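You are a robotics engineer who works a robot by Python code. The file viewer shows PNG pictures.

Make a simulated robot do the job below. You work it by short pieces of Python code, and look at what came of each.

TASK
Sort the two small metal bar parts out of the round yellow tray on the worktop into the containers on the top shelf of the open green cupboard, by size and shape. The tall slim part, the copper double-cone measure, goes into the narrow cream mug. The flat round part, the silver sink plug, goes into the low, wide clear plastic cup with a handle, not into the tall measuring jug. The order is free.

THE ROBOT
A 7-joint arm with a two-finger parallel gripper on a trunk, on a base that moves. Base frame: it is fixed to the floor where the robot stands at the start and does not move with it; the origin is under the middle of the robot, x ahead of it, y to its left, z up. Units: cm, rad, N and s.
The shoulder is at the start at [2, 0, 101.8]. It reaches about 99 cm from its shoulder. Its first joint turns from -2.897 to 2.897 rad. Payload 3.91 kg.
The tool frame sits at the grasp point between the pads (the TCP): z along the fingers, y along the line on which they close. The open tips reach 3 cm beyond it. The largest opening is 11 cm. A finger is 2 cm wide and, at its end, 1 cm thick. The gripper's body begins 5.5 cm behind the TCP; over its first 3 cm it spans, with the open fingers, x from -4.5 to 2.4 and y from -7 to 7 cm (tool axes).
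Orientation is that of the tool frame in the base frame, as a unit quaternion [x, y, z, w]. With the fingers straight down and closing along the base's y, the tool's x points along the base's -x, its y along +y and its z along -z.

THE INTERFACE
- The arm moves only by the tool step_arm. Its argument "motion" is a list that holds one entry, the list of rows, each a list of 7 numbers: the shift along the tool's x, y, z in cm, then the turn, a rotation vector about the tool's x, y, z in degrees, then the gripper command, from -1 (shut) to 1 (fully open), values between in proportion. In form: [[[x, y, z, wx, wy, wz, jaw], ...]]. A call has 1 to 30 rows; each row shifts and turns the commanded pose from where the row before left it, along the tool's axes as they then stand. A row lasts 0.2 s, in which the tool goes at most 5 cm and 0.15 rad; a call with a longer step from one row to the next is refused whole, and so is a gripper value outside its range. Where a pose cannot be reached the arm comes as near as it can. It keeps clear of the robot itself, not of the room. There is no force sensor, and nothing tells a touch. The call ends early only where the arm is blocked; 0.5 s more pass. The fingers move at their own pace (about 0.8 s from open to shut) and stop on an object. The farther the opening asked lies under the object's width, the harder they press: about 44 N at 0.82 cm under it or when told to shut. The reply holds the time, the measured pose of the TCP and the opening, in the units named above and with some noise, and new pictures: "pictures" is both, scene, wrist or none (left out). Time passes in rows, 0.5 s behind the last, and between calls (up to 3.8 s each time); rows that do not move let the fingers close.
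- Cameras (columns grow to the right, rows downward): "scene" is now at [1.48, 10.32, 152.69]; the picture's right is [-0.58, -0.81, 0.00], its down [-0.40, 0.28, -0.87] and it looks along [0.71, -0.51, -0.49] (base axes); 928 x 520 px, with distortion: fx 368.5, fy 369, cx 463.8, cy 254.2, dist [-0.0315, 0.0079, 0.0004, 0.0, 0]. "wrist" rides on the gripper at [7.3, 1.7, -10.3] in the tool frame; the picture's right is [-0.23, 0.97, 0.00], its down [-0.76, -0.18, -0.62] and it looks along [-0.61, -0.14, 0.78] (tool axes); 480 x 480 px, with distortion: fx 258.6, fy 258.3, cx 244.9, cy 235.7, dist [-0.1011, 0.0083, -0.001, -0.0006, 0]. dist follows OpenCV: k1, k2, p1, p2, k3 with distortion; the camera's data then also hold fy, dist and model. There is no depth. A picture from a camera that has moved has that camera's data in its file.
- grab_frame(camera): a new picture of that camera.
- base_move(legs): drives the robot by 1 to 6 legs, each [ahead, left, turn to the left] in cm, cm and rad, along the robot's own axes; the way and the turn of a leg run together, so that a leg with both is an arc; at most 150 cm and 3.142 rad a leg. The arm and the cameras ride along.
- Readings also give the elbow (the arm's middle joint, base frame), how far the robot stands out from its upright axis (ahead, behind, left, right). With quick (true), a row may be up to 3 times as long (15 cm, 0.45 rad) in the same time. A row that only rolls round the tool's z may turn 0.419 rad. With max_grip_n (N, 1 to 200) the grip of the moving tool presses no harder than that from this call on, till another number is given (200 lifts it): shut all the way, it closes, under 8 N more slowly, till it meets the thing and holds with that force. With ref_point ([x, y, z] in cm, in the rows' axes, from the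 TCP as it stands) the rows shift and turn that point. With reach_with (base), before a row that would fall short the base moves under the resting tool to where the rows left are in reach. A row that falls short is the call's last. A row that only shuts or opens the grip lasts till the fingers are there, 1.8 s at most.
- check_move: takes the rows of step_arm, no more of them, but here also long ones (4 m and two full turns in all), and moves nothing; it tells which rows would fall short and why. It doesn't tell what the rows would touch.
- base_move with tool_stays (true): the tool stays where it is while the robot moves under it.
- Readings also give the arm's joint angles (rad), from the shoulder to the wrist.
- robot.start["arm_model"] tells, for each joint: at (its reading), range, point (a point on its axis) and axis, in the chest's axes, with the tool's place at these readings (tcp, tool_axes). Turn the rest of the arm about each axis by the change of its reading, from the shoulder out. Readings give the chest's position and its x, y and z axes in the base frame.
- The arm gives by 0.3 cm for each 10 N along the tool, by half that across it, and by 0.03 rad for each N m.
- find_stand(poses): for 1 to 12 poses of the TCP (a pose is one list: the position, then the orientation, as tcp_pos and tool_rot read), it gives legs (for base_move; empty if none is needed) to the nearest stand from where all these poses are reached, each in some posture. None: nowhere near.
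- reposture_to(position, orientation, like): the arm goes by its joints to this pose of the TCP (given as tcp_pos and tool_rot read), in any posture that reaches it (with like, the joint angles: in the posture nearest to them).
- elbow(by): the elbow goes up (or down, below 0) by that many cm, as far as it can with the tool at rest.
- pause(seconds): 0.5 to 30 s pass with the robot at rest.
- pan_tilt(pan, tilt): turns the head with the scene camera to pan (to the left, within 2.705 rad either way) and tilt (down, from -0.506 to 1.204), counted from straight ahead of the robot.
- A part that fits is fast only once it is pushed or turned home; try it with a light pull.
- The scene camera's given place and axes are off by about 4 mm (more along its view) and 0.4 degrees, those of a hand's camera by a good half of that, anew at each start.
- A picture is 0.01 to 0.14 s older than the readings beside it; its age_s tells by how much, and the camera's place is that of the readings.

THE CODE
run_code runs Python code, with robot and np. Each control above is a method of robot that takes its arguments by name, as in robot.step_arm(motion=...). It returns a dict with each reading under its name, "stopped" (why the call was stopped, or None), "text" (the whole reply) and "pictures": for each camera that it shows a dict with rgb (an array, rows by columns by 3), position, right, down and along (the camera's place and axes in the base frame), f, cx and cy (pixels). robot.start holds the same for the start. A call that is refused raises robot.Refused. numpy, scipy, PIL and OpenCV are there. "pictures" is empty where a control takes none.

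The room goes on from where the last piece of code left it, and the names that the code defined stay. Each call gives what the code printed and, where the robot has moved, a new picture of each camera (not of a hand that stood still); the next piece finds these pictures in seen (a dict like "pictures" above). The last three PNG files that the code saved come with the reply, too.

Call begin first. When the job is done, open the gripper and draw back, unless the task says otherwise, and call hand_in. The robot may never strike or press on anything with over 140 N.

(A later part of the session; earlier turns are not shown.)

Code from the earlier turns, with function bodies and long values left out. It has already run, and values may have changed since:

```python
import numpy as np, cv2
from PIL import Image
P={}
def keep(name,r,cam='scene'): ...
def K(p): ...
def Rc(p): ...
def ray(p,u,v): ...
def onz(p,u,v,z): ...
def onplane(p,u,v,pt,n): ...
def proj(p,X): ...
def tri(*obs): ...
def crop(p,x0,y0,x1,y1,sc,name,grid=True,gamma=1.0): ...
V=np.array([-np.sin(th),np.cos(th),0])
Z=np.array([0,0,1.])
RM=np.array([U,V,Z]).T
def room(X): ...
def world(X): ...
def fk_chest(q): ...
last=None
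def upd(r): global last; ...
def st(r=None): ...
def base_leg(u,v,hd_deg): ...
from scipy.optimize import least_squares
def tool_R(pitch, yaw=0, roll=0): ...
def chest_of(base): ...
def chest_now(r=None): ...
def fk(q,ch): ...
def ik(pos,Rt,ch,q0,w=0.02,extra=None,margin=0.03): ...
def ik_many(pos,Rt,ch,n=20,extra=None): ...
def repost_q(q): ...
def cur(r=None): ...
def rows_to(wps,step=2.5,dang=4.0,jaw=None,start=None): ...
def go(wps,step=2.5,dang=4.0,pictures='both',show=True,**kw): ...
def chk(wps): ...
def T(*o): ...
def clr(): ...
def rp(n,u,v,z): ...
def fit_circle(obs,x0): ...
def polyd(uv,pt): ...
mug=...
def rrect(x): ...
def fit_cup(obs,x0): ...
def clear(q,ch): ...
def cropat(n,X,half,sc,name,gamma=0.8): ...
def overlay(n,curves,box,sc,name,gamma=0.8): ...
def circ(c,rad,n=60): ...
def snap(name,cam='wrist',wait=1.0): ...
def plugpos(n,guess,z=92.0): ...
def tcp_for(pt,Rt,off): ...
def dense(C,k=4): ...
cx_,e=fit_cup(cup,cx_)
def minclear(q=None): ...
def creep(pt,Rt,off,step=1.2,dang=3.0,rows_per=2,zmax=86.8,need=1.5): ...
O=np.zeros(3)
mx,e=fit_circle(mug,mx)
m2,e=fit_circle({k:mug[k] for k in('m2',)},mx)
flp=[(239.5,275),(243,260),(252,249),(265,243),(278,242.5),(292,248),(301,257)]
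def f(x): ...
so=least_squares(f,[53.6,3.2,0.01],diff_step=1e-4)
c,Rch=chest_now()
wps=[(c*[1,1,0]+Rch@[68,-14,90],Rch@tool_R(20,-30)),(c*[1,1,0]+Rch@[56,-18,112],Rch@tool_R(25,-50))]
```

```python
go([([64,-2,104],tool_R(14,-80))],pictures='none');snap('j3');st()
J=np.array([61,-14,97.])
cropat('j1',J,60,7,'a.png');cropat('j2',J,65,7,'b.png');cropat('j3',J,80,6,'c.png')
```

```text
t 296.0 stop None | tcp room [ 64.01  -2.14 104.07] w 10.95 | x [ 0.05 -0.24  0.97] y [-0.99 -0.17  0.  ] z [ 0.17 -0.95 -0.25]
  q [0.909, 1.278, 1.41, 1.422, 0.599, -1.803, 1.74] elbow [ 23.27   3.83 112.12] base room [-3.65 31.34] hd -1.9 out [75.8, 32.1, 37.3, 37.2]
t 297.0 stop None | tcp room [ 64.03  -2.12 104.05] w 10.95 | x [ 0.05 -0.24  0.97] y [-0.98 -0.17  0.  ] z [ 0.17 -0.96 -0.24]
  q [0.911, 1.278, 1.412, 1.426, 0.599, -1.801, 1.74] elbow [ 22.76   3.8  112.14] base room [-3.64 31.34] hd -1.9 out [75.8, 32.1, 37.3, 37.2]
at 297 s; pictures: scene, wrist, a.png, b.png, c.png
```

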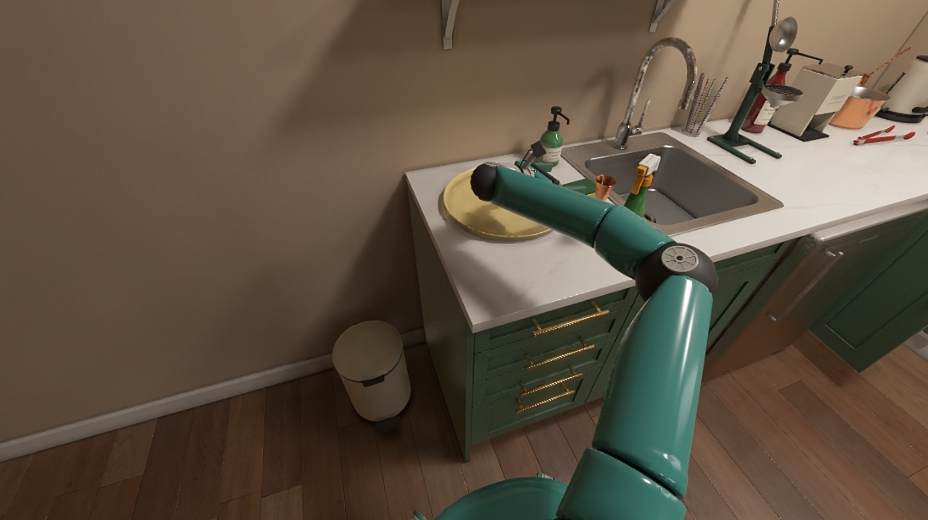

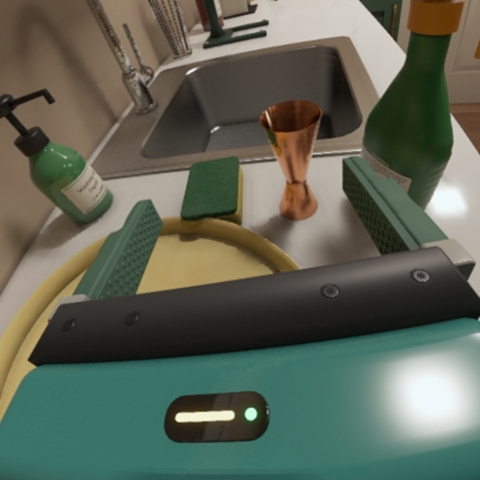

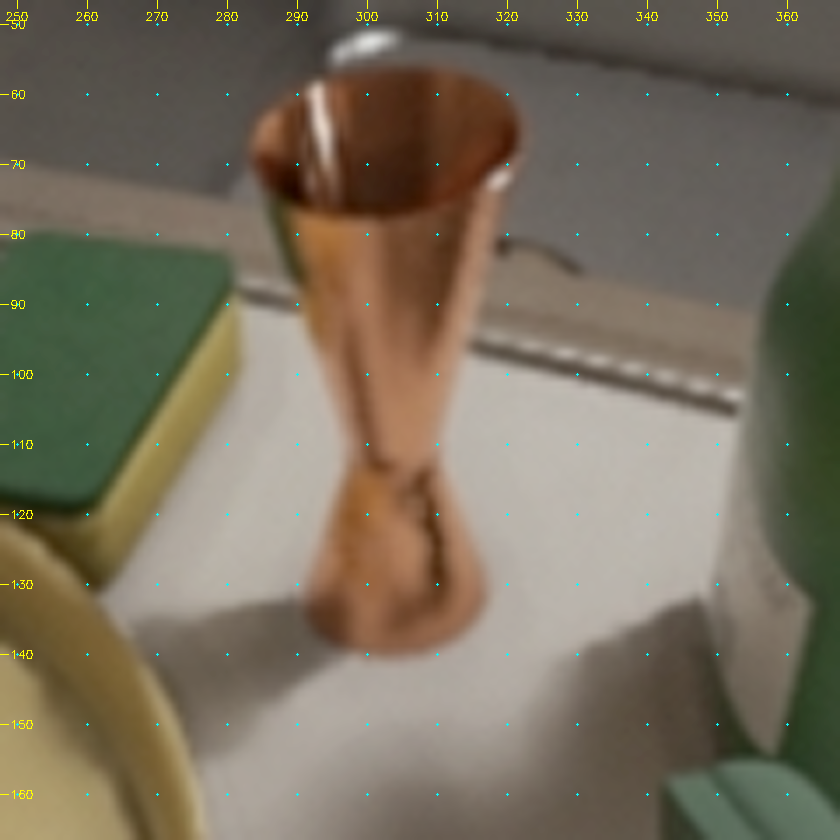

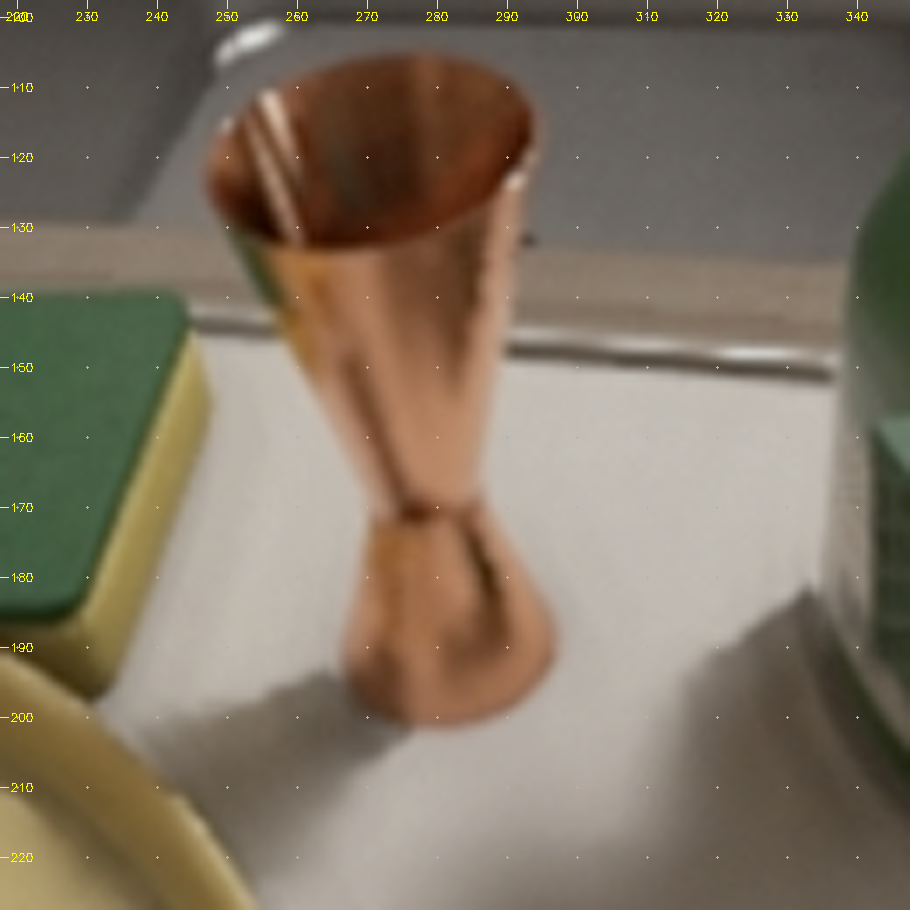

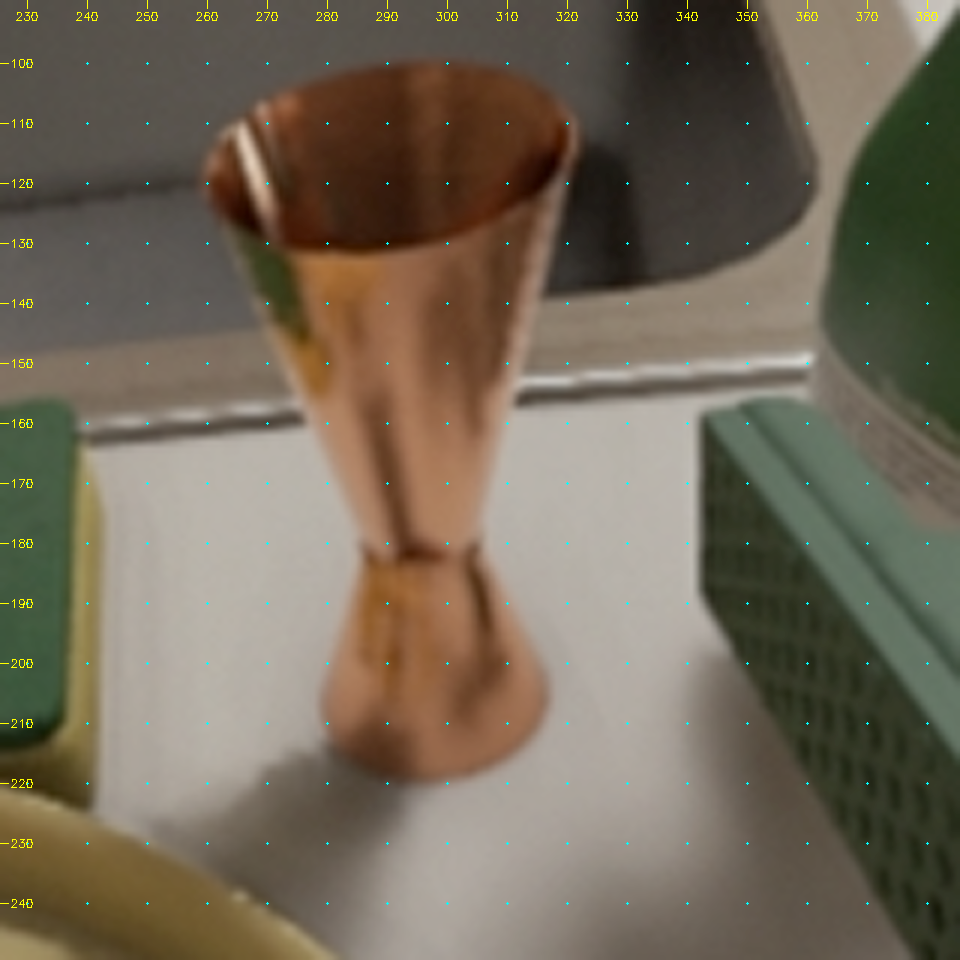

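```python
top={'j1':[(283,67),(290,59.5),(305,56),(317,58.5),(322,65),(318,73),(303,77.7),(290,76)],
'j2':[(247,122),(255,111),(277,105),(289,108),(294.3,115.5),(290,124.5),(278,131),(262,133.5),(252,130.5)],
'j3':[(259.3,118),(268,106.5),(285,101),(300,99.5),(315,103),(321.7,111.5),(316,122),(303,129.3),(285,132),(268,128.5)]}
jt,e=fit_circle(top,[61,-14,103,2.5]);print('top',jt,e)
bot={'j1':[(291,133),(295,138),(304,140.3),(313,137.5),(317,131)],'j2':[(266.5,193),(270,198.5),(280,201.7),(291,198.5),(297.3,189)],'j3':[(279,209),(284,216.5),(297,219.7),(310,215.5),(317,205.5)]}
jb,e=fit_circle(bot,[61,-14,91.2,2.0]);print('bot',jb,e)
print('waist',T(('j1',304,111),('j2',278.7,168),('j3',295.5,180)))
crop(P['j1'],330,0,480,200,4,'a.png')
print('cap',T(('j2',384,52),('j3',437,10)),'trigger tip',T(('j2',407,98),('j3',478,60)))
for n in ('j2','j3'):
    pass
print('bottle side',[room(onplane(P['j3'],u,v,world([0,-16,0]),V)) for u,v in [(363,140),(369,112),(385,92),(408,35),(452,140),(361,160)]])
```

```text
top [ 62.16 -14.79 102.49   2.55] 0.6333365786451629
bot [ 62.21 -14.78  91.38   2.16] 0.36342090465038435
waist (array([ 62.2 , -14.92,  95.23]), [0.09, 0.07, 0.14])
cap (array([ 52.  , -15.31, 108.61]), [0.01, 0.01]) trigger tip (array([ 49.87, -12.64, 106.34]), [0.06, 0.06])
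bottle side [array([ 55.7 , -16.  ,  98.43]), array([ 55.51, -16.  , 101.22]), array([ 54.44, -16.  , 102.86]), array([ 53.4 , -16.  , 106.97]), array([ 47.51, -16.  ,  97.78]), array([ 55.62, -16.  ,  96.11])]
at 297 s; pictures: a.png
```

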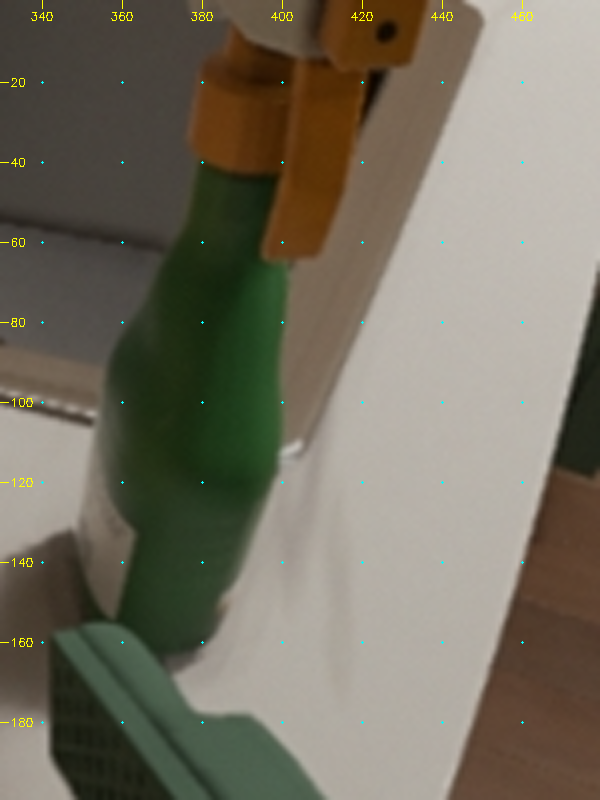

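```python
JC=np.array([62.2,-14.8,101.45]);Rj=tool_R(8,-78);GO=np.array([0,0,1.2])
GJ=JC-Rj@GO
JAW=-1+2*6.6/11
wps=[(GJ-7*Rj[:,2],Rj),(GJ,Rj)];chk(wps)
go([(GJ-7*Rj[:,2],Rj)],step=1.5,pictures='none');snap('j4');st()
def jig(c=JC): return [(circ([c[0],c[1],102.5],2.55),(0,255,0)),(circ([c[0],c[1],91.35],2.15),(0,255,0))]
def finger_pts(t,Rm,w):
    return np.array([t+Rm@[x,sg*y,z] for sg in(1,-1) for x in(1,-1) for y,z in[(w/2,3),(w/2+1,3),(w/2+2.1,0.8),(w/2+2.2,-2),(w/2+2.2,-5)]])
overlay('j4',jig()+[(finger_pts(GJ,Rj,6.6)[:10],(255,0,255))],(150,30,450,300),3.5,'a.png')
```

```text
every row is in reach
t 298.5 stop None | tcp room [ 60.43  -6.67 102.45] w 7.34 | x [ 0.03 -0.14  0.99] y [-0.98 -0.21 -0.  ] z [ 0.2  -0.97 -0.14]
  q [1.052, 1.262, 1.349, 1.569, 0.499, -1.742, 1.813] elbow [ 18.67   0.78 112.75] base room [-3.65 31.34] hd -1.9 out [70.7, 32.1, 37.3, 39.9]
t 299.6 stop None | tcp room [ 60.48  -6.65 102.43] w 6.58 | x [ 0.03 -0.14  0.99] y [-0.98 -0.21 -0.  ] z [ 0.2  -0.97 -0.14]
  q [1.051, 1.262, 1.349, 1.567, 0.499, -1.742, 1.813] elbow [ 18.67   0.78 112.75] base room [-3.64 31.34] hd -1.9 out [70.4, 32.1, 37.3, 39.8]
at 300 s; pictures: scene, wrist, a.png
```

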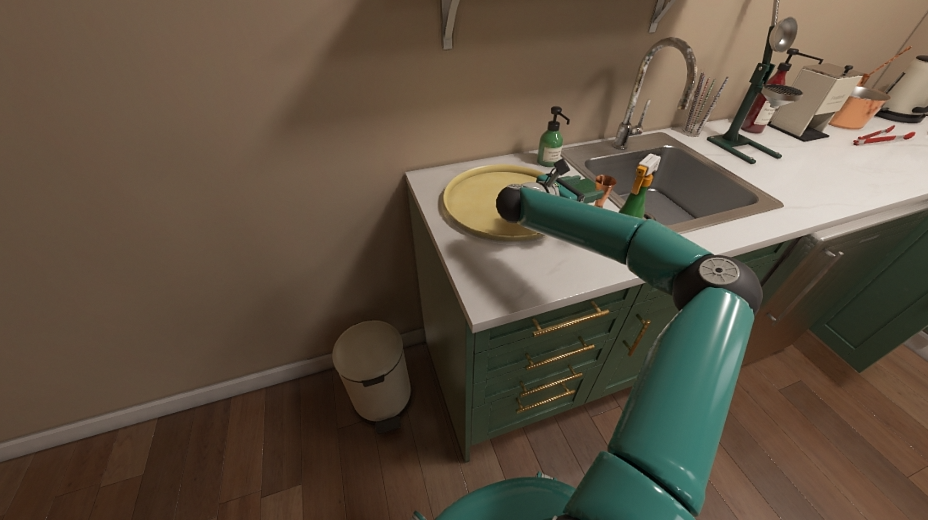

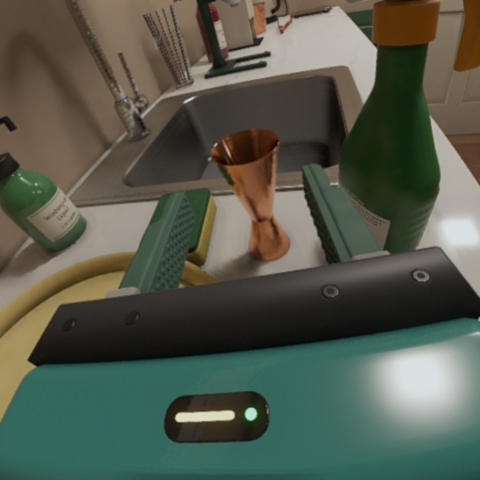

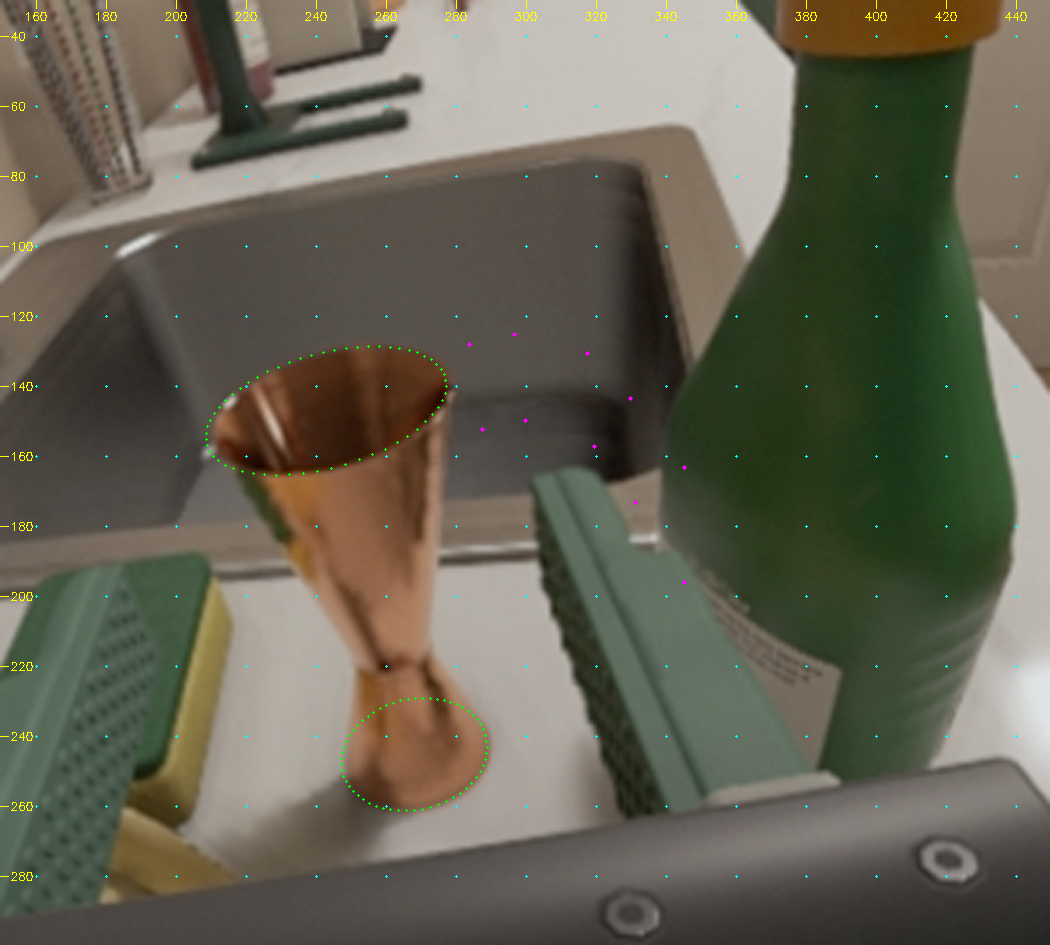

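```python
go([(GJ-3.5*Rj[:,2],Rj)],step=0.9,pictures='none');snap('j5')
overlay('j5',jig(),(150,60,450,300),3.5,'a.png')
```

```text
t 301.0 stop None | tcp room [ 61.24 -10.29 102.22] w 6.58 | x [ 0.03 -0.14  0.99] y [-0.98 -0.21 -0.  ] z [ 0.21 -0.97 -0.14]
  q [1.063, 1.283, 1.342, 1.491, 0.473, -1.663, 1.784] elbow [ 18.31   0.09 111.5 ] base room [-3.65 31.35] hd -1.9 out [71.2, 32.1, 37.3, 43.3]
at 302 s; pictures: scene, wrist, a.png
```

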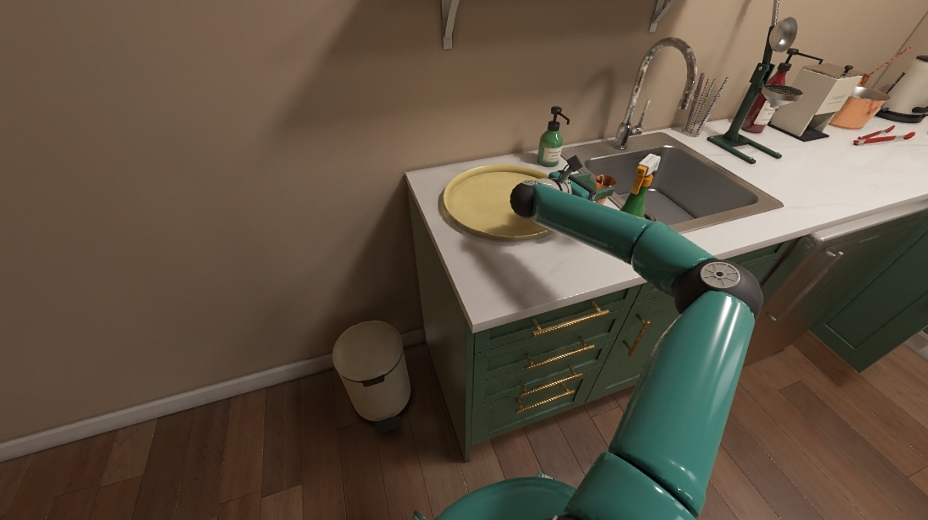

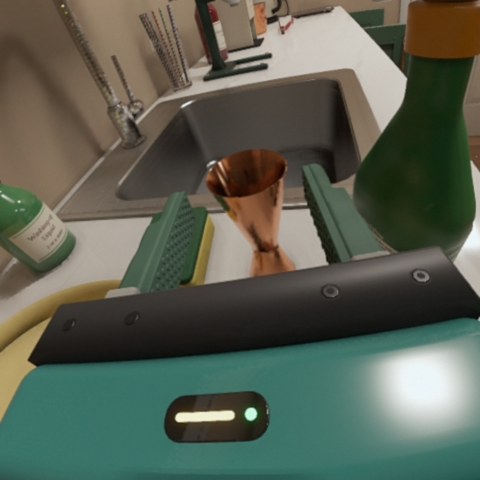

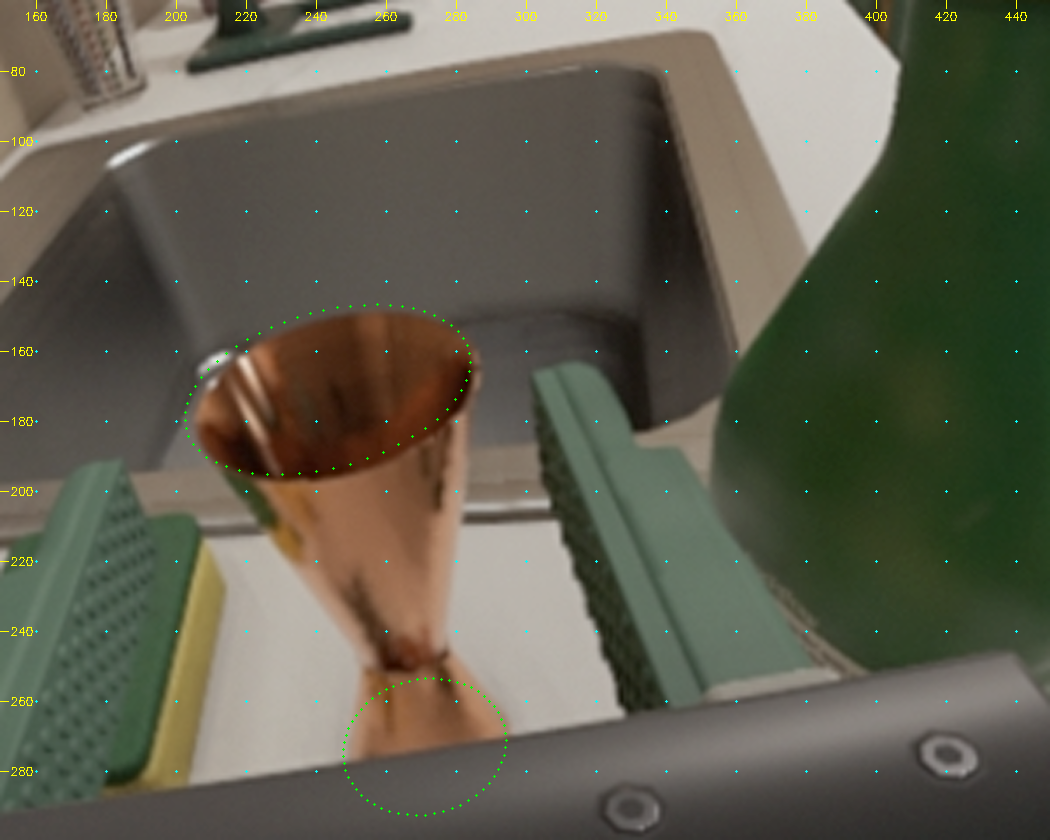

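```python
GJ2=GJ+0.2*Rj[:,1]+[0,0,-0.15]
go([(GJ2,Rj)],step=0.9,pictures='none');snap('j6');st()
t,Rm=cur()
overlay('j6',jig()+[(np.array([t+Rm@[1,sg*3.3,z] for sg in(1,-1) for z in(3,1.2)]),(255,0,255))],(150,100,450,320),3.5,'a.png')
```

```text
t 303.1 stop None | tcp room [ 61.61 -13.7  101.29] w 6.58 | x [ 0.03 -0.14  0.99] y [-0.98 -0.21 -0.  ] z [ 0.21 -0.97 -0.14]
  q [1.07, 1.3, 1.318, 1.417, 0.457, -1.585, 1.777] elbow [ 18.     0.41 111.08] base room [-3.64 31.35] hd -1.9 out [71.8, 32.1, 37.2, 46.8]
t 304.1 stop None | tcp room [ 61.63 -13.64 101.27] w 6.58 | x [ 0.03 -0.14  0.99] y [-0.98 -0.21 -0.  ] z [ 0.21 -0.97 -0.14]
  q [1.07, 1.3, 1.318, 1.419, 0.457, -1.585, 1.777] elbow [ 18.     0.41 111.08] base room [-3.64 31.34] hd -1.9 out [71.8, 32.1, 37.3, 46.8]
at 304 s; pictures: scene, wrist, a.png
```

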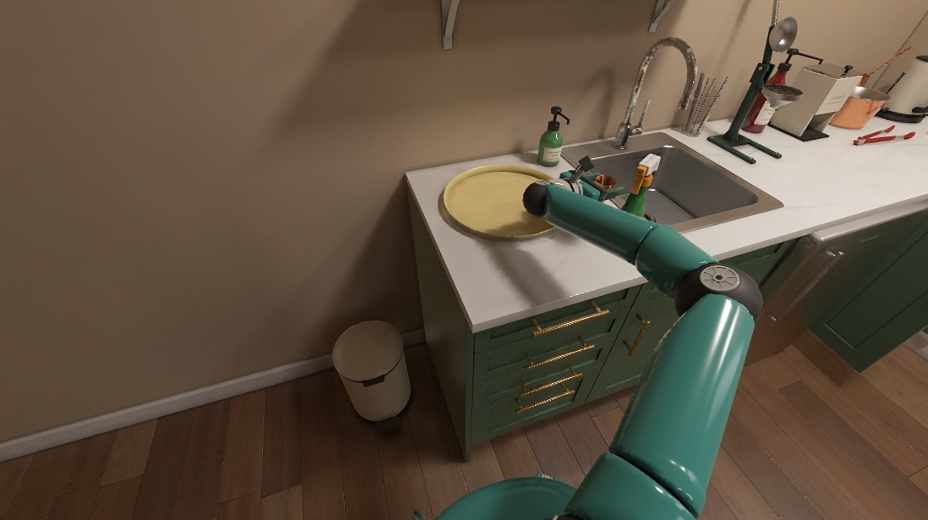

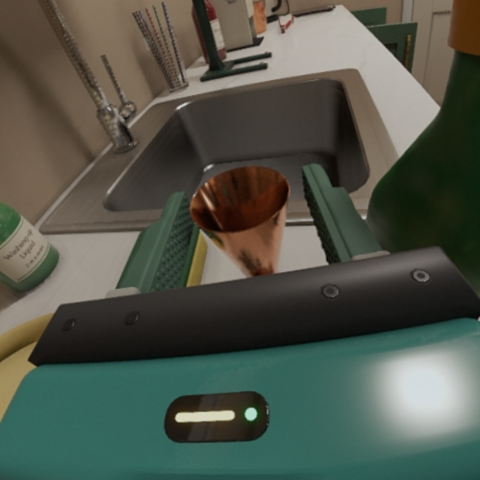

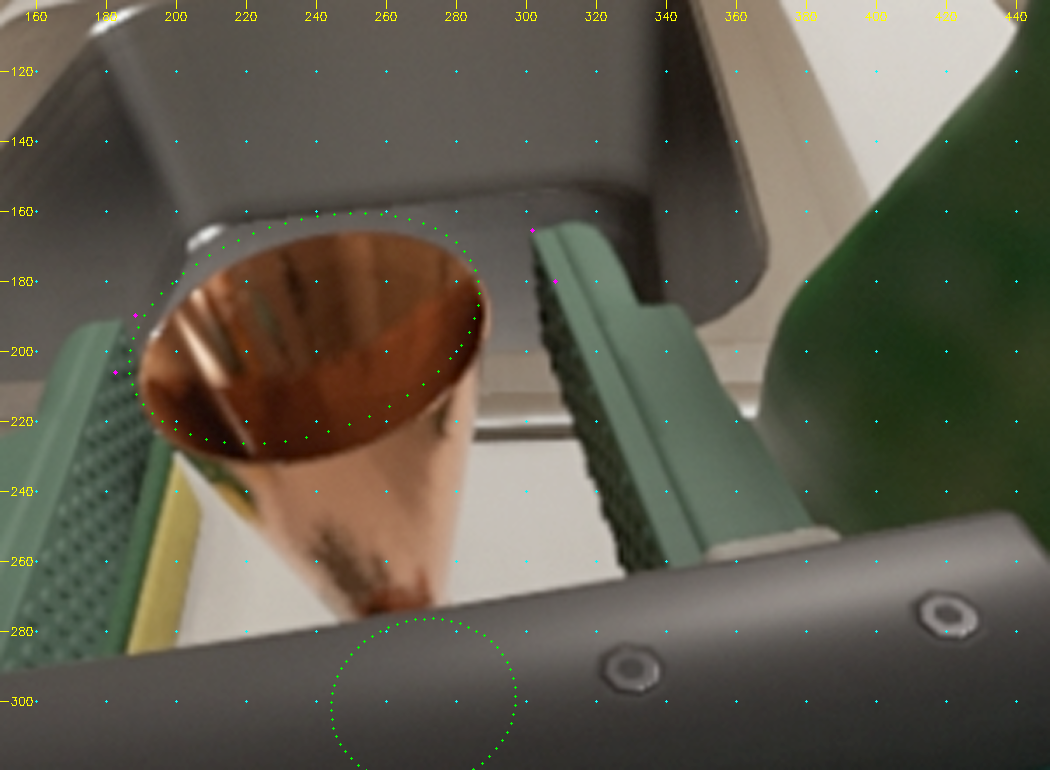

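```python
pts=[(189.5,210),(200,186),(220,172),(250,166),(275,170),(288,183),(286,200),(270,217),(248,228),(225,232),(202,226)]
def fit_rim(n,pts,x0,rad,normal=Z):
    a=np.linspace(0,2*np.pi,200);e1=np.cross(normal,V);e1/=np.linalg.norm(e1);e2=np.cross(normal,e1)
    def f(x):
        C=x+rad*(np.cos(a)[:,None]*e1+np.sin(a)[:,None]*e2);uv=proj(P[n],C@RM.T);return [polyd(uv,p_) for p_ in pts]
    so=least_squares(f,x0,diff_step=1e-5);return so.x,np.sqrt(np.mean(so.fun**2))
t,Rm=cur()
for rad in (2.45,2.55):
    x,e=fit_rim('j6',pts,[62.2,-14.8,102.5],rad);print(rad,x,e,'in tool',Rm.T@(x-t))
JAW=-1.0
r=upd(robot.step_arm(motion=[[[0,0,0,0,0,0,JAW]]*3],max_grip_n=20));st()
snap('j7');GR2=cur()
overlay('j7',jig(),(150,100,450,320),3.5,'a.png')
```

```text
2.45 [ 61.97 -14.36 102.52] 0.44322193160267537 in tool [ 1.34 -0.19  0.59]
2.55 [ 62.13 -14.74 102.21] 0.4432219316021699 in tool [ 1.1  -0.26  1.04]
t 305.6 stop None | tcp room [ 61.65 -13.64 101.26] w 4.9 | x [ 0.03 -0.13  0.99] y [-0.98 -0.21  0.  ] z [ 0.21 -0.97 -0.13]
  q [1.068, 1.3, 1.314, 1.419, 0.454, -1.585, 1.775] elbow [ 18.     0.41 111.08] base room [-3.64 31.34] hd -1.9 out [71.1, 32.1, 37.2, 46.6]
at 307 s; pictures: scene, wrist, a.png
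```

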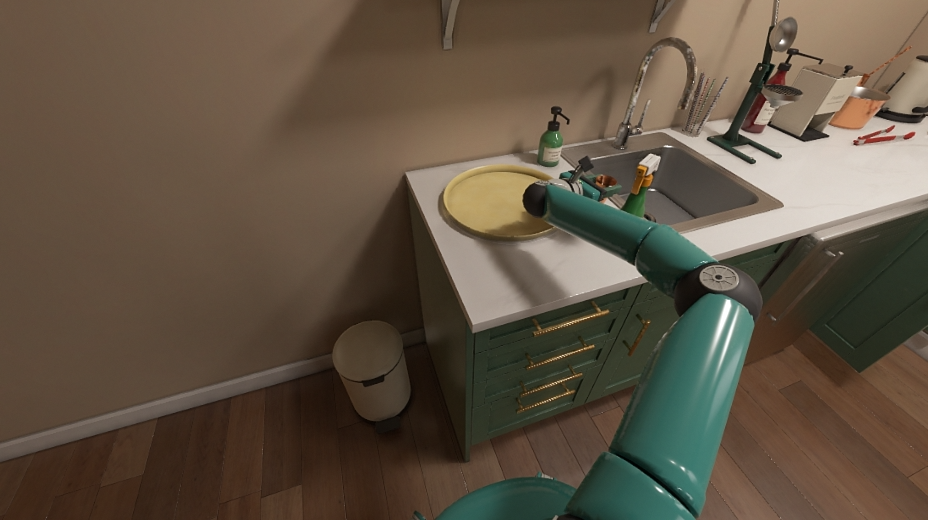

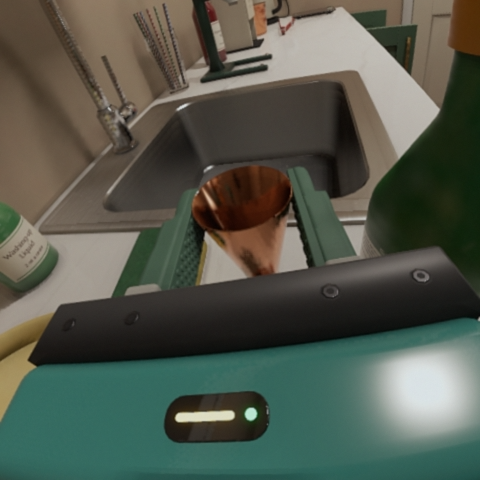

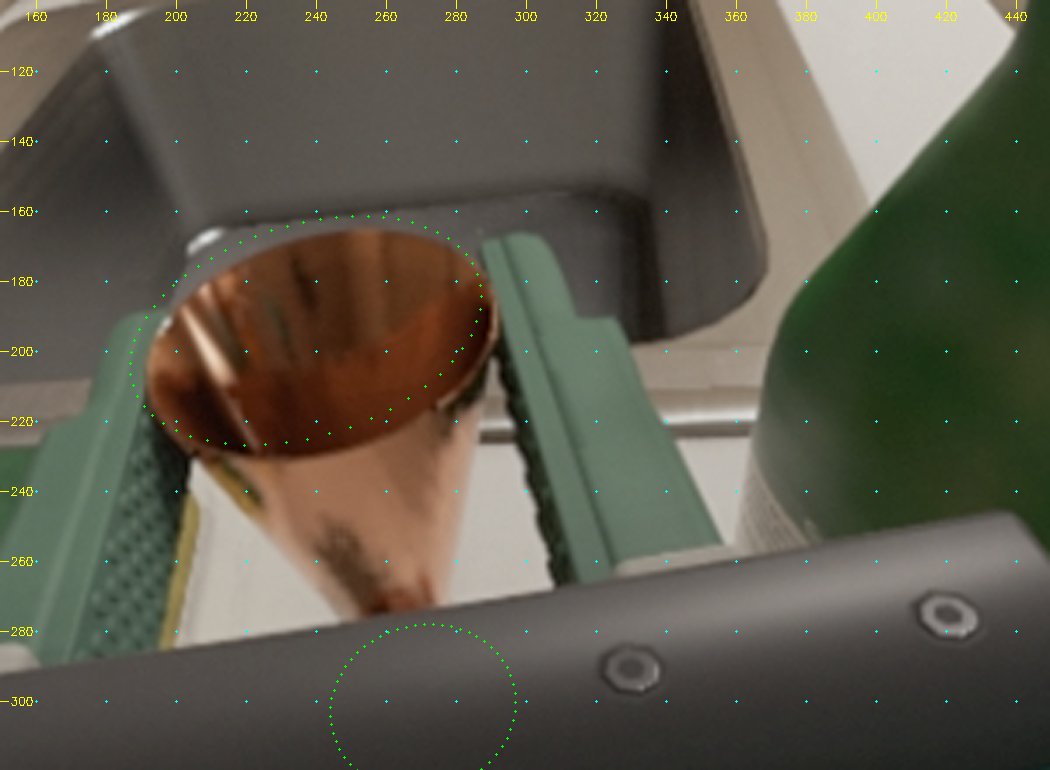

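```python
t,Rm=GR2
go([(t+[0,0,1.5],Rm),(t+[1.5,0.8,5.5],Rm)],step=1.0,pictures='none');snap('j8',wait=0.5)
go([(t+[1,12,7],Rm)],step=1.5,pictures='none');snap('j9');snap('s20','scene',0);st()
Image.fromarray(np.hstack([cv2.resize(P[n]['rgb'][140:300,160:330],None,fx=2.6,fy=2.6,interpolation=cv2.INTER_CUBIC) for n in('j7','j8','j9')])).save('a.png')
```

```text
t 308.5 stop None | tcp room [ 63.02 -12.93 106.93] w 4.9 | x [ 0.03 -0.13  0.99] y [-0.98 -0.21  0.  ] z [ 0.21 -0.97 -0.13]
  q [1.028, 1.239, 1.354, 1.349, 0.51, -1.574, 1.698] elbow [ 19.47   1.46 113.02] base room [-3.65 31.34] hd -1.9 out [72.5, 32.1, 37.3, 45.8]
t 311.0 stop None | tcp room [ 62.85  -1.75 108.15] w 4.9 | x [ 0.03 -0.13  0.99] y [-0.98 -0.21  0.  ] z [ 0.2  -0.97 -0.13]
  q [0.949, 1.203, 1.398, 1.503, 0.557, -1.801, 1.742] elbow [ 21.31   3.62 114.86] base room [-3.65 31.34] hd -1.9 out [71.8, 32.1, 37.2, 37.2]
t 312.0 stop None | tcp room [ 62.7   -1.66 108.19] w 4.88 | x [ 0.03 -0.13  0.99] y [-0.98 -0.2   0.  ] z [ 0.2  -0.97 -0.14]
  q [0.951, 1.201, 1.398, 1.504, 0.557, -1.803, 1.742] elbow [ 21.31   3.62 114.86] base room [-3.64 31.34] hd -1.9 out [71.8, 32.1, 37.3, 37.2]
at 312 s; pictures: scene, wrist, a.png
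```

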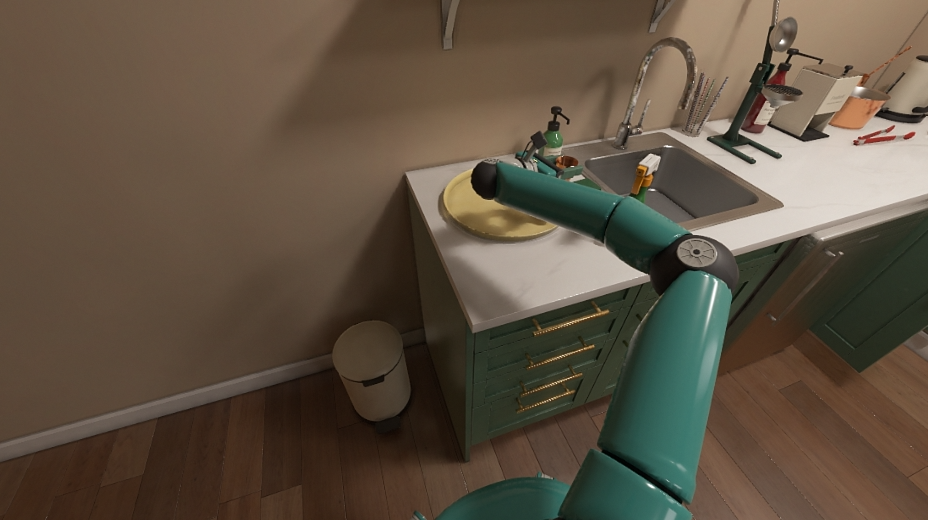

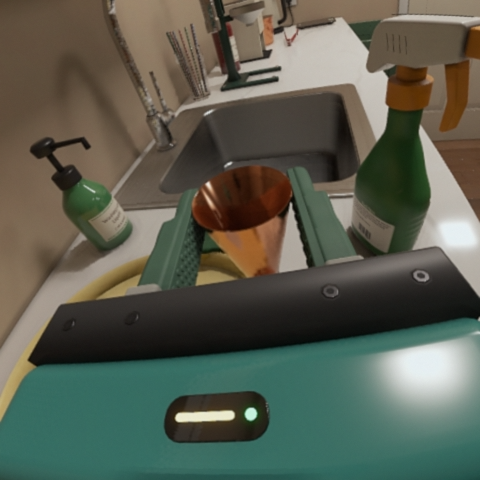

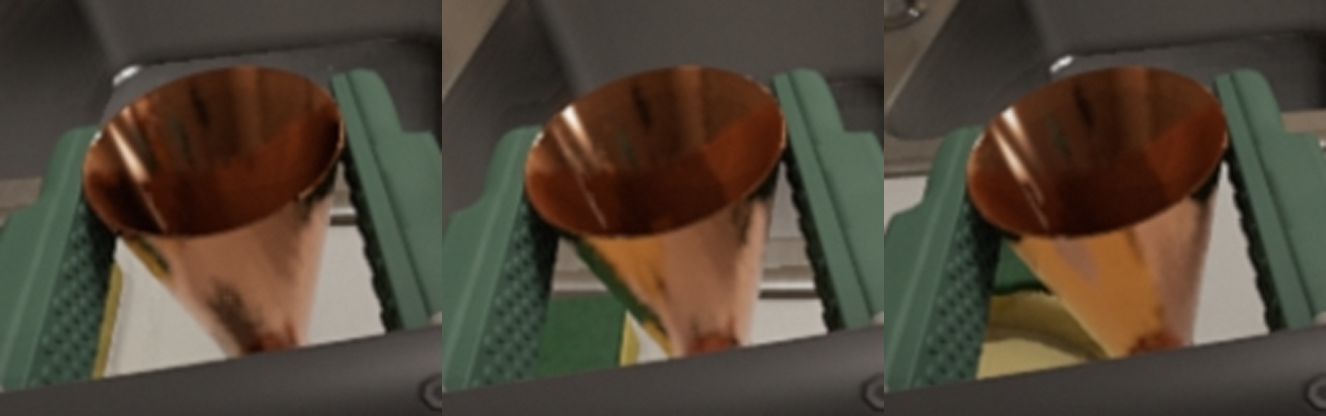

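```python
BT=GR2[1].T@(np.array([62.12,-14.76,91.3])-GR2[0]);BT[1]=0;print('bottom in tool',BT)
go([([64,14,110],tool_R(8,-20))],step=1.5,dang=3,pictures='none')
snap('s21','scene',0.5)
r=upd(robot.base_move(legs=[[-55,0,0]]));st()
r=upd(robot.base_move(legs=[base_leg(-75,-60,0)]));st()
Image.fromarray(np.hstack([cv2.resize(P[n]['rgb'][90:260,430:700],None,fx=2.5,fy=2.5,interpolation=cv2.INTER_CUBIC) for n in('s19','s21')])).save('a.png')
```

```text
bottom in tool [-9.71  0.    2.52]
t 316.4 stop None | tcp room [ 63.83  14.24 109.91] w 4.88 | x [ 0.13 -0.05  0.99] y [-0.34 -0.94 -0.  ] z [ 0.93 -0.33 -0.14]
  q [1.258, 1.197, 1.618, 1.995, 0.457, -1.028, 1.62] elbow [ 12.14  -1.43 115.8 ] base room [-3.64 31.34] hd -1.9 out [72.3, 32.1, 37.3, 41.0]
t 324.5 stop None | tcp room [  9.67  16.32 109.94] w 4.88 | x [ 0.13 -0.05  0.99] y [-0.33 -0.94 -0.  ] z [ 0.93 -0.33 -0.14]
  q [1.255, 1.197, 1.618, 1.993, 0.457, -1.03, 1.62] elbow [-42.19   0.28 115.81] base room [-58.09  32.81] hd -1.6 out [72.3, 31.1, 37.3, 41.0]
t 336.7 stop None | tcp room [ -5.89 -73.96 109.96] w 4.88 | x [ 0.13 -0.05  0.99] y [-0.32 -0.95 -0.  ] z [ 0.94 -0.32 -0.14]
  q [1.255, 1.197, 1.616, 1.993, 0.457, -1.031, 1.621] elbow [-57.68 -91.03 115.64] base room [-73.85 -58.12] hd -0.9 out [72.3, 33.8, 37.3, 41.0]
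at 337 s; pictures: scene, wrist, a.png
```

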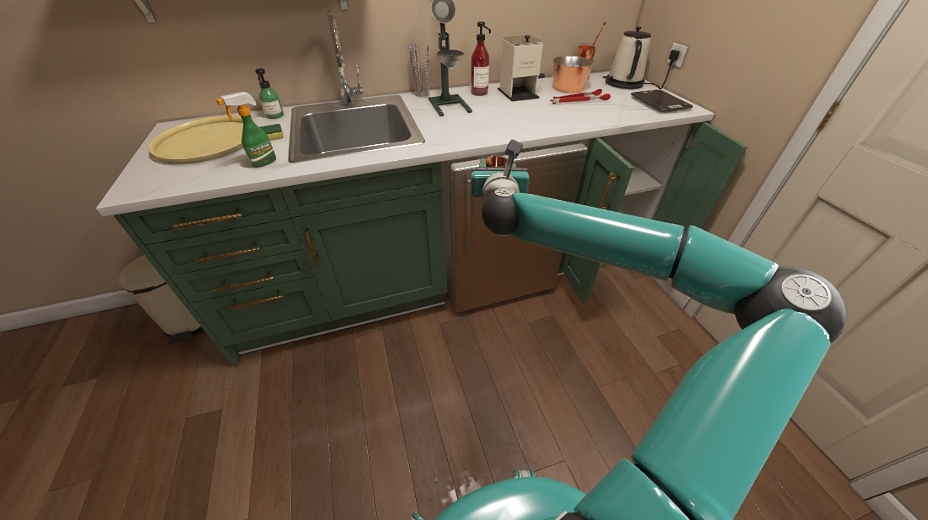

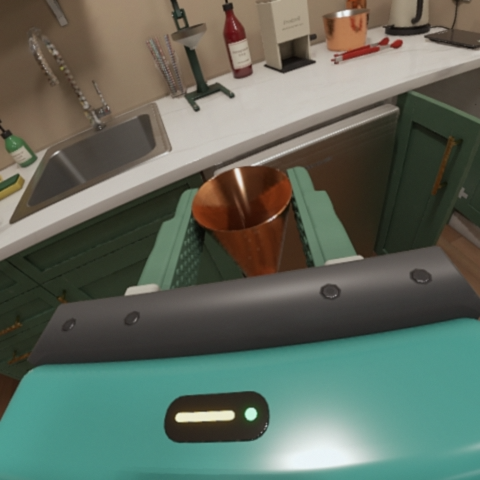

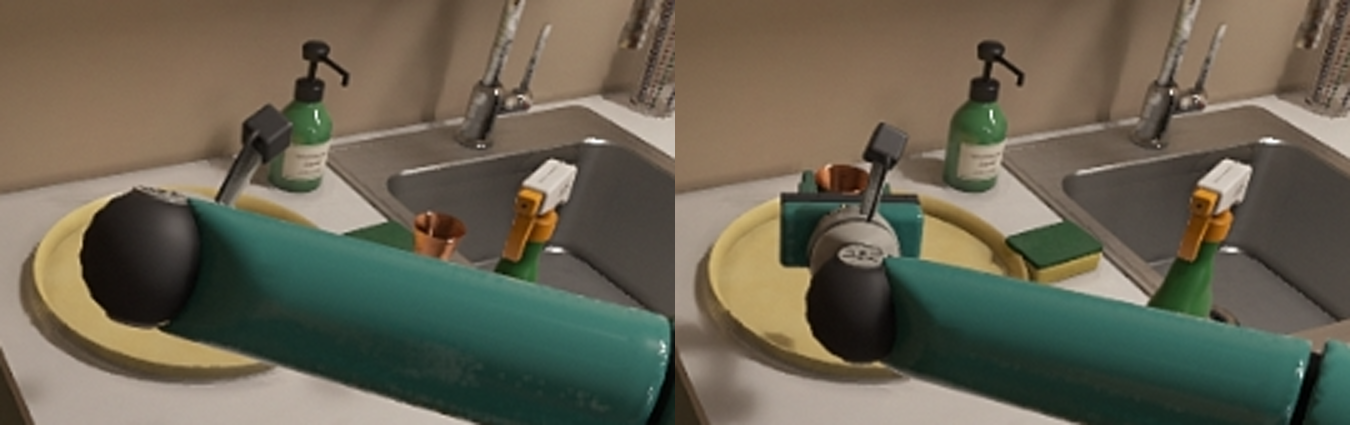

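```python
import inspect
def clear(q,ch):
    t,Rm,pts,_=fk(q,ch)
    segs=[(pts[1],pts[3],6.0),(pts[3],pts[4],5.0),(pts[4],pts[5],4.2),(pts[5],t-Rm[:,2]*13,4.2),(t+Rm@[7.3,1.7,-10.3],t+Rm@[8.3,1.9,-11.5],2.4)]
    boxes={'top':([39.5,-200,88.1],[110,30,91.3]),'rail':([44.5,-200,86.1],[54,30,90]),'ldoor':([16.5,-138,10],[43,-135,88]),'rdoor':([16,-190,10],[43,-185.5,88]),'lside':([42,-138,10],[105,-135,88]),'wall':([-200,-200,0],[110,-188,200]),'shelf':([45,-187,51],[101,-137,53.6])}
    out={}
    for n,(lo,hi) in boxes.items():
        best=[]
        for a,b,rad in segs:
            X=a+np.linspace(0,1,40)[:,None]*(b-a)
            best.append(np.linalg.norm(X-np.clip(X,lo,hi),axis=1).min()-rad)
        out[n]=(round(float(min(best)),1),int(np.argmin(best)))
    return out
ch=chest_of((-10,-141,0))
for b_,pitch in [([55,-154.5,61.8],4),([66,-154.5,61.8],4),([69,-155,63.6],4),([77.95,-157,63.6],4),([77.95,-157,58],8),([77.95,-157,54.3],8)]:
    Rt=tool_R(pitch,-12)
    for j2 in (1.93,):
        q,e=ik(tcp_for(b_,Rt,BT),Rt,ch,np.array([0.9,j2,1.4,1.2,-0.5,-0.6,1.8]),extra=lambda q,pts:0.5*(q[1]-j2))
        c=clear(q,ch);print(b_,q,round(e,2),fk(q,ch)[2][3],c['top'],c['rail'],c['wall'])
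r=upd(robot.pan_tilt(pan=-0.4,tilt=0.95))
c,Rch=chest_now()
Rt=Rch@tool_R(4,-12)
wps=[(tcp_for(c*[1,1,0]+Rch@[76,-13.5,61.9],Rt,BT),Rt)];chk(wps)
go(wps,step=2.0,dang=3,pictures='none')
r=upd(robot.elbow(by=-float(last['elbow'][2]-84.5)));st()
```

```text
[55, -154.5, 61.8] [ 1.32  1.93  1.08  1.93 -0.64 -0.99  1.88] 0.0 [   3.99 -173.96   86.6 ] (5.0, 4) (3.4, 4) (8.0, 0)
[66, -154.5, 61.8] [ 1.06  1.93  1.22  1.59 -0.57 -0.88  1.93] 0.0 [  12.26 -169.88   87.07] (5.0, 4) (3.0, 4) (12.1, 0)
[69, -155, 63.6] [ 1.02  1.93  1.29  1.52 -0.53 -0.82  1.89] 0.0 [  13.76 -168.9    87.32] (3.2, 4) (1.8, 4) (13.1, 0)
[77.95, -157, 63.6] [ 0.79  1.93  1.4   1.11 -0.56 -0.63  1.99] 0.0 [  19.66 -163.32   87.73] (3.0, 2) (2.7, 2) (18.7, 0)
[77.95, -157, 58] [ 0.7   1.93  1.31  0.96 -0.55 -0.59  2.11] 0.0 [  21.3  -160.87   87.38] (3.8, 1) (4.5, 2) (21.1, 0)
[77.95, -157, 54.3] [ 0.63  1.93  1.19  0.83 -0.61 -0.6   2.31] 0.0 [  22.52 -158.58   86.93] (4.2, 1) (5.8, 2) (23.4, 0)
every row is in reach
t 342.3 stop None | tcp room [ -0.08 -72.47  71.64] w 4.88 | x [ 0.06 -0.02  1.  ] y [-0.21 -0.98 -0.  ] z [ 0.98 -0.21 -0.06]
  q [1.004, 1.792, 1.096, 1.592, -0.522, -0.949, 2.091] elbow [-49.45 -87.5   91.57] base room [-73.85 -58.1 ] hd -0.9 out [77.9, 33.8, 37.3, 37.1]
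t 343.4 stop None | tcp room [ -0.04 -72.47  71.67] w 4.88 | x [ 0.07 -0.02  1.  ] y [-0.22 -0.98 -0.  ] z [ 0.97 -0.21 -0.07]
  q [1.082, 1.972, 1.255, 1.592, -0.586, -0.85, 1.888] elbow [-52.88 -87.26  86.05] base room [-73.85 -58.1 ] hd -0.9 out [78.0, 33.8, 37.3, 37.1]
at 343 s; pictures: scene, wrist
```

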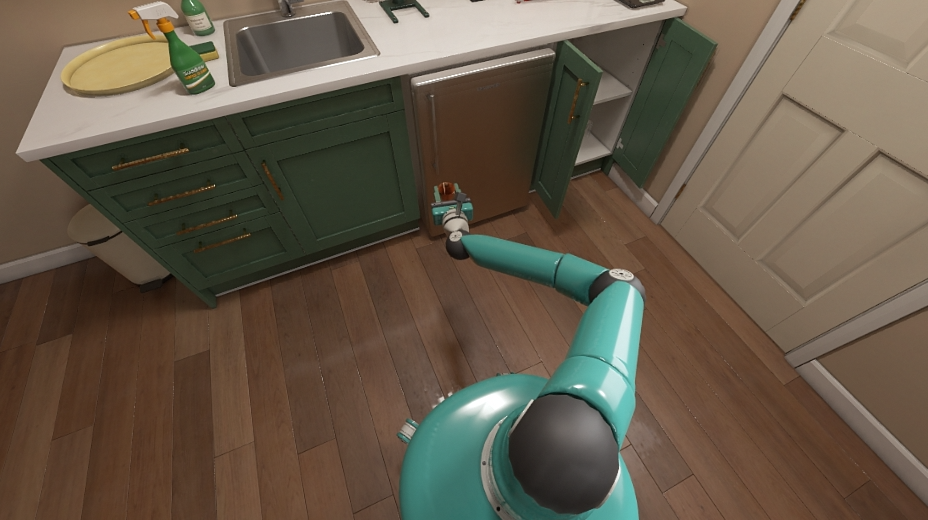

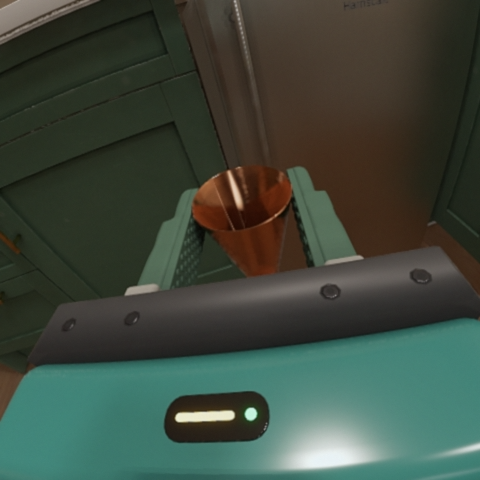

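```python
r=upd(robot.base_move(legs=[base_leg(-76,-133,0)]));st()
r=upd(robot.base_move(legs=[base_leg(-68,-139,0)]));st()
r=upd(robot.base_move(legs=[base_leg(-36,-141,0)]));st();clr()
snap('k1');p0,R0=cur();print('bottom',p0+R0@BT)
overlay('k1',[(circ(mx[:3],mx[3]),(0,255,0)),(dense(rrect(cx_)),(255,0,0)),(circ(p0+R0@BT+[0,0,3.9]-0.25*R0[:,2],1.0),(255,0,255))],(150,90,400,300),4,'a.png',gamma=0.6)
```

```text
t 353.2 stop None | tcp room [  -1.09 -144.9    71.68] w 4.88 | x [ 0.07 -0.01  1.  ] y [-0.2  -0.98  0.  ] z [ 0.98 -0.2  -0.07]
  q [1.079, 1.97, 1.255, 1.592, -0.576, -0.857, 1.881] elbow [ -53.8  -160.94   85.95] base room [ -75.53 -131.9 ] hd -0.0 out [78.0, 33.5, 37.2, 37.1]
t 355.4 stop None | tcp room [   6.53 -152.31   71.63] w 4.88 | x [ 0.07 -0.02  1.  ] y [-0.2  -0.98 -0.  ] z [ 0.98 -0.2  -0.07]
  q [1.08, 1.97, 1.255, 1.593, -0.576, -0.857, 1.881] elbow [ -46.04 -167.85   85.76] base room [ -67.39 -139.13] hd -0.0 out [77.9, 31.9, 37.3, 37.2]
t 360.6 stop None | tcp room [  38.46 -154.69   71.6 ] w 4.88 | x [ 0.07 -0.01  1.  ] y [-0.21 -0.98  0.  ] z [ 0.97 -0.21 -0.07]
  q [1.08, 1.97, 1.255, 1.592, -0.578, -0.857, 1.883] elbow [ -14.16 -169.82   85.87] base room [ -35.57 -141.43] hd -0.2 out [78.0, 32.5, 37.1, 37.3]
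  clear {'top': (11.4, 4), 'rail': (14.8, 4), 'ldoor': (8.1, 2), 'rdoor': (22.1, 1), 'lside': (17.2, 3), 'wall': (12.1, 0), 'shelf': (22.8, 3)}
bottom [  40.25 -155.08   61.76]
at 362 s; pictures: scene, wrist, a.png
```

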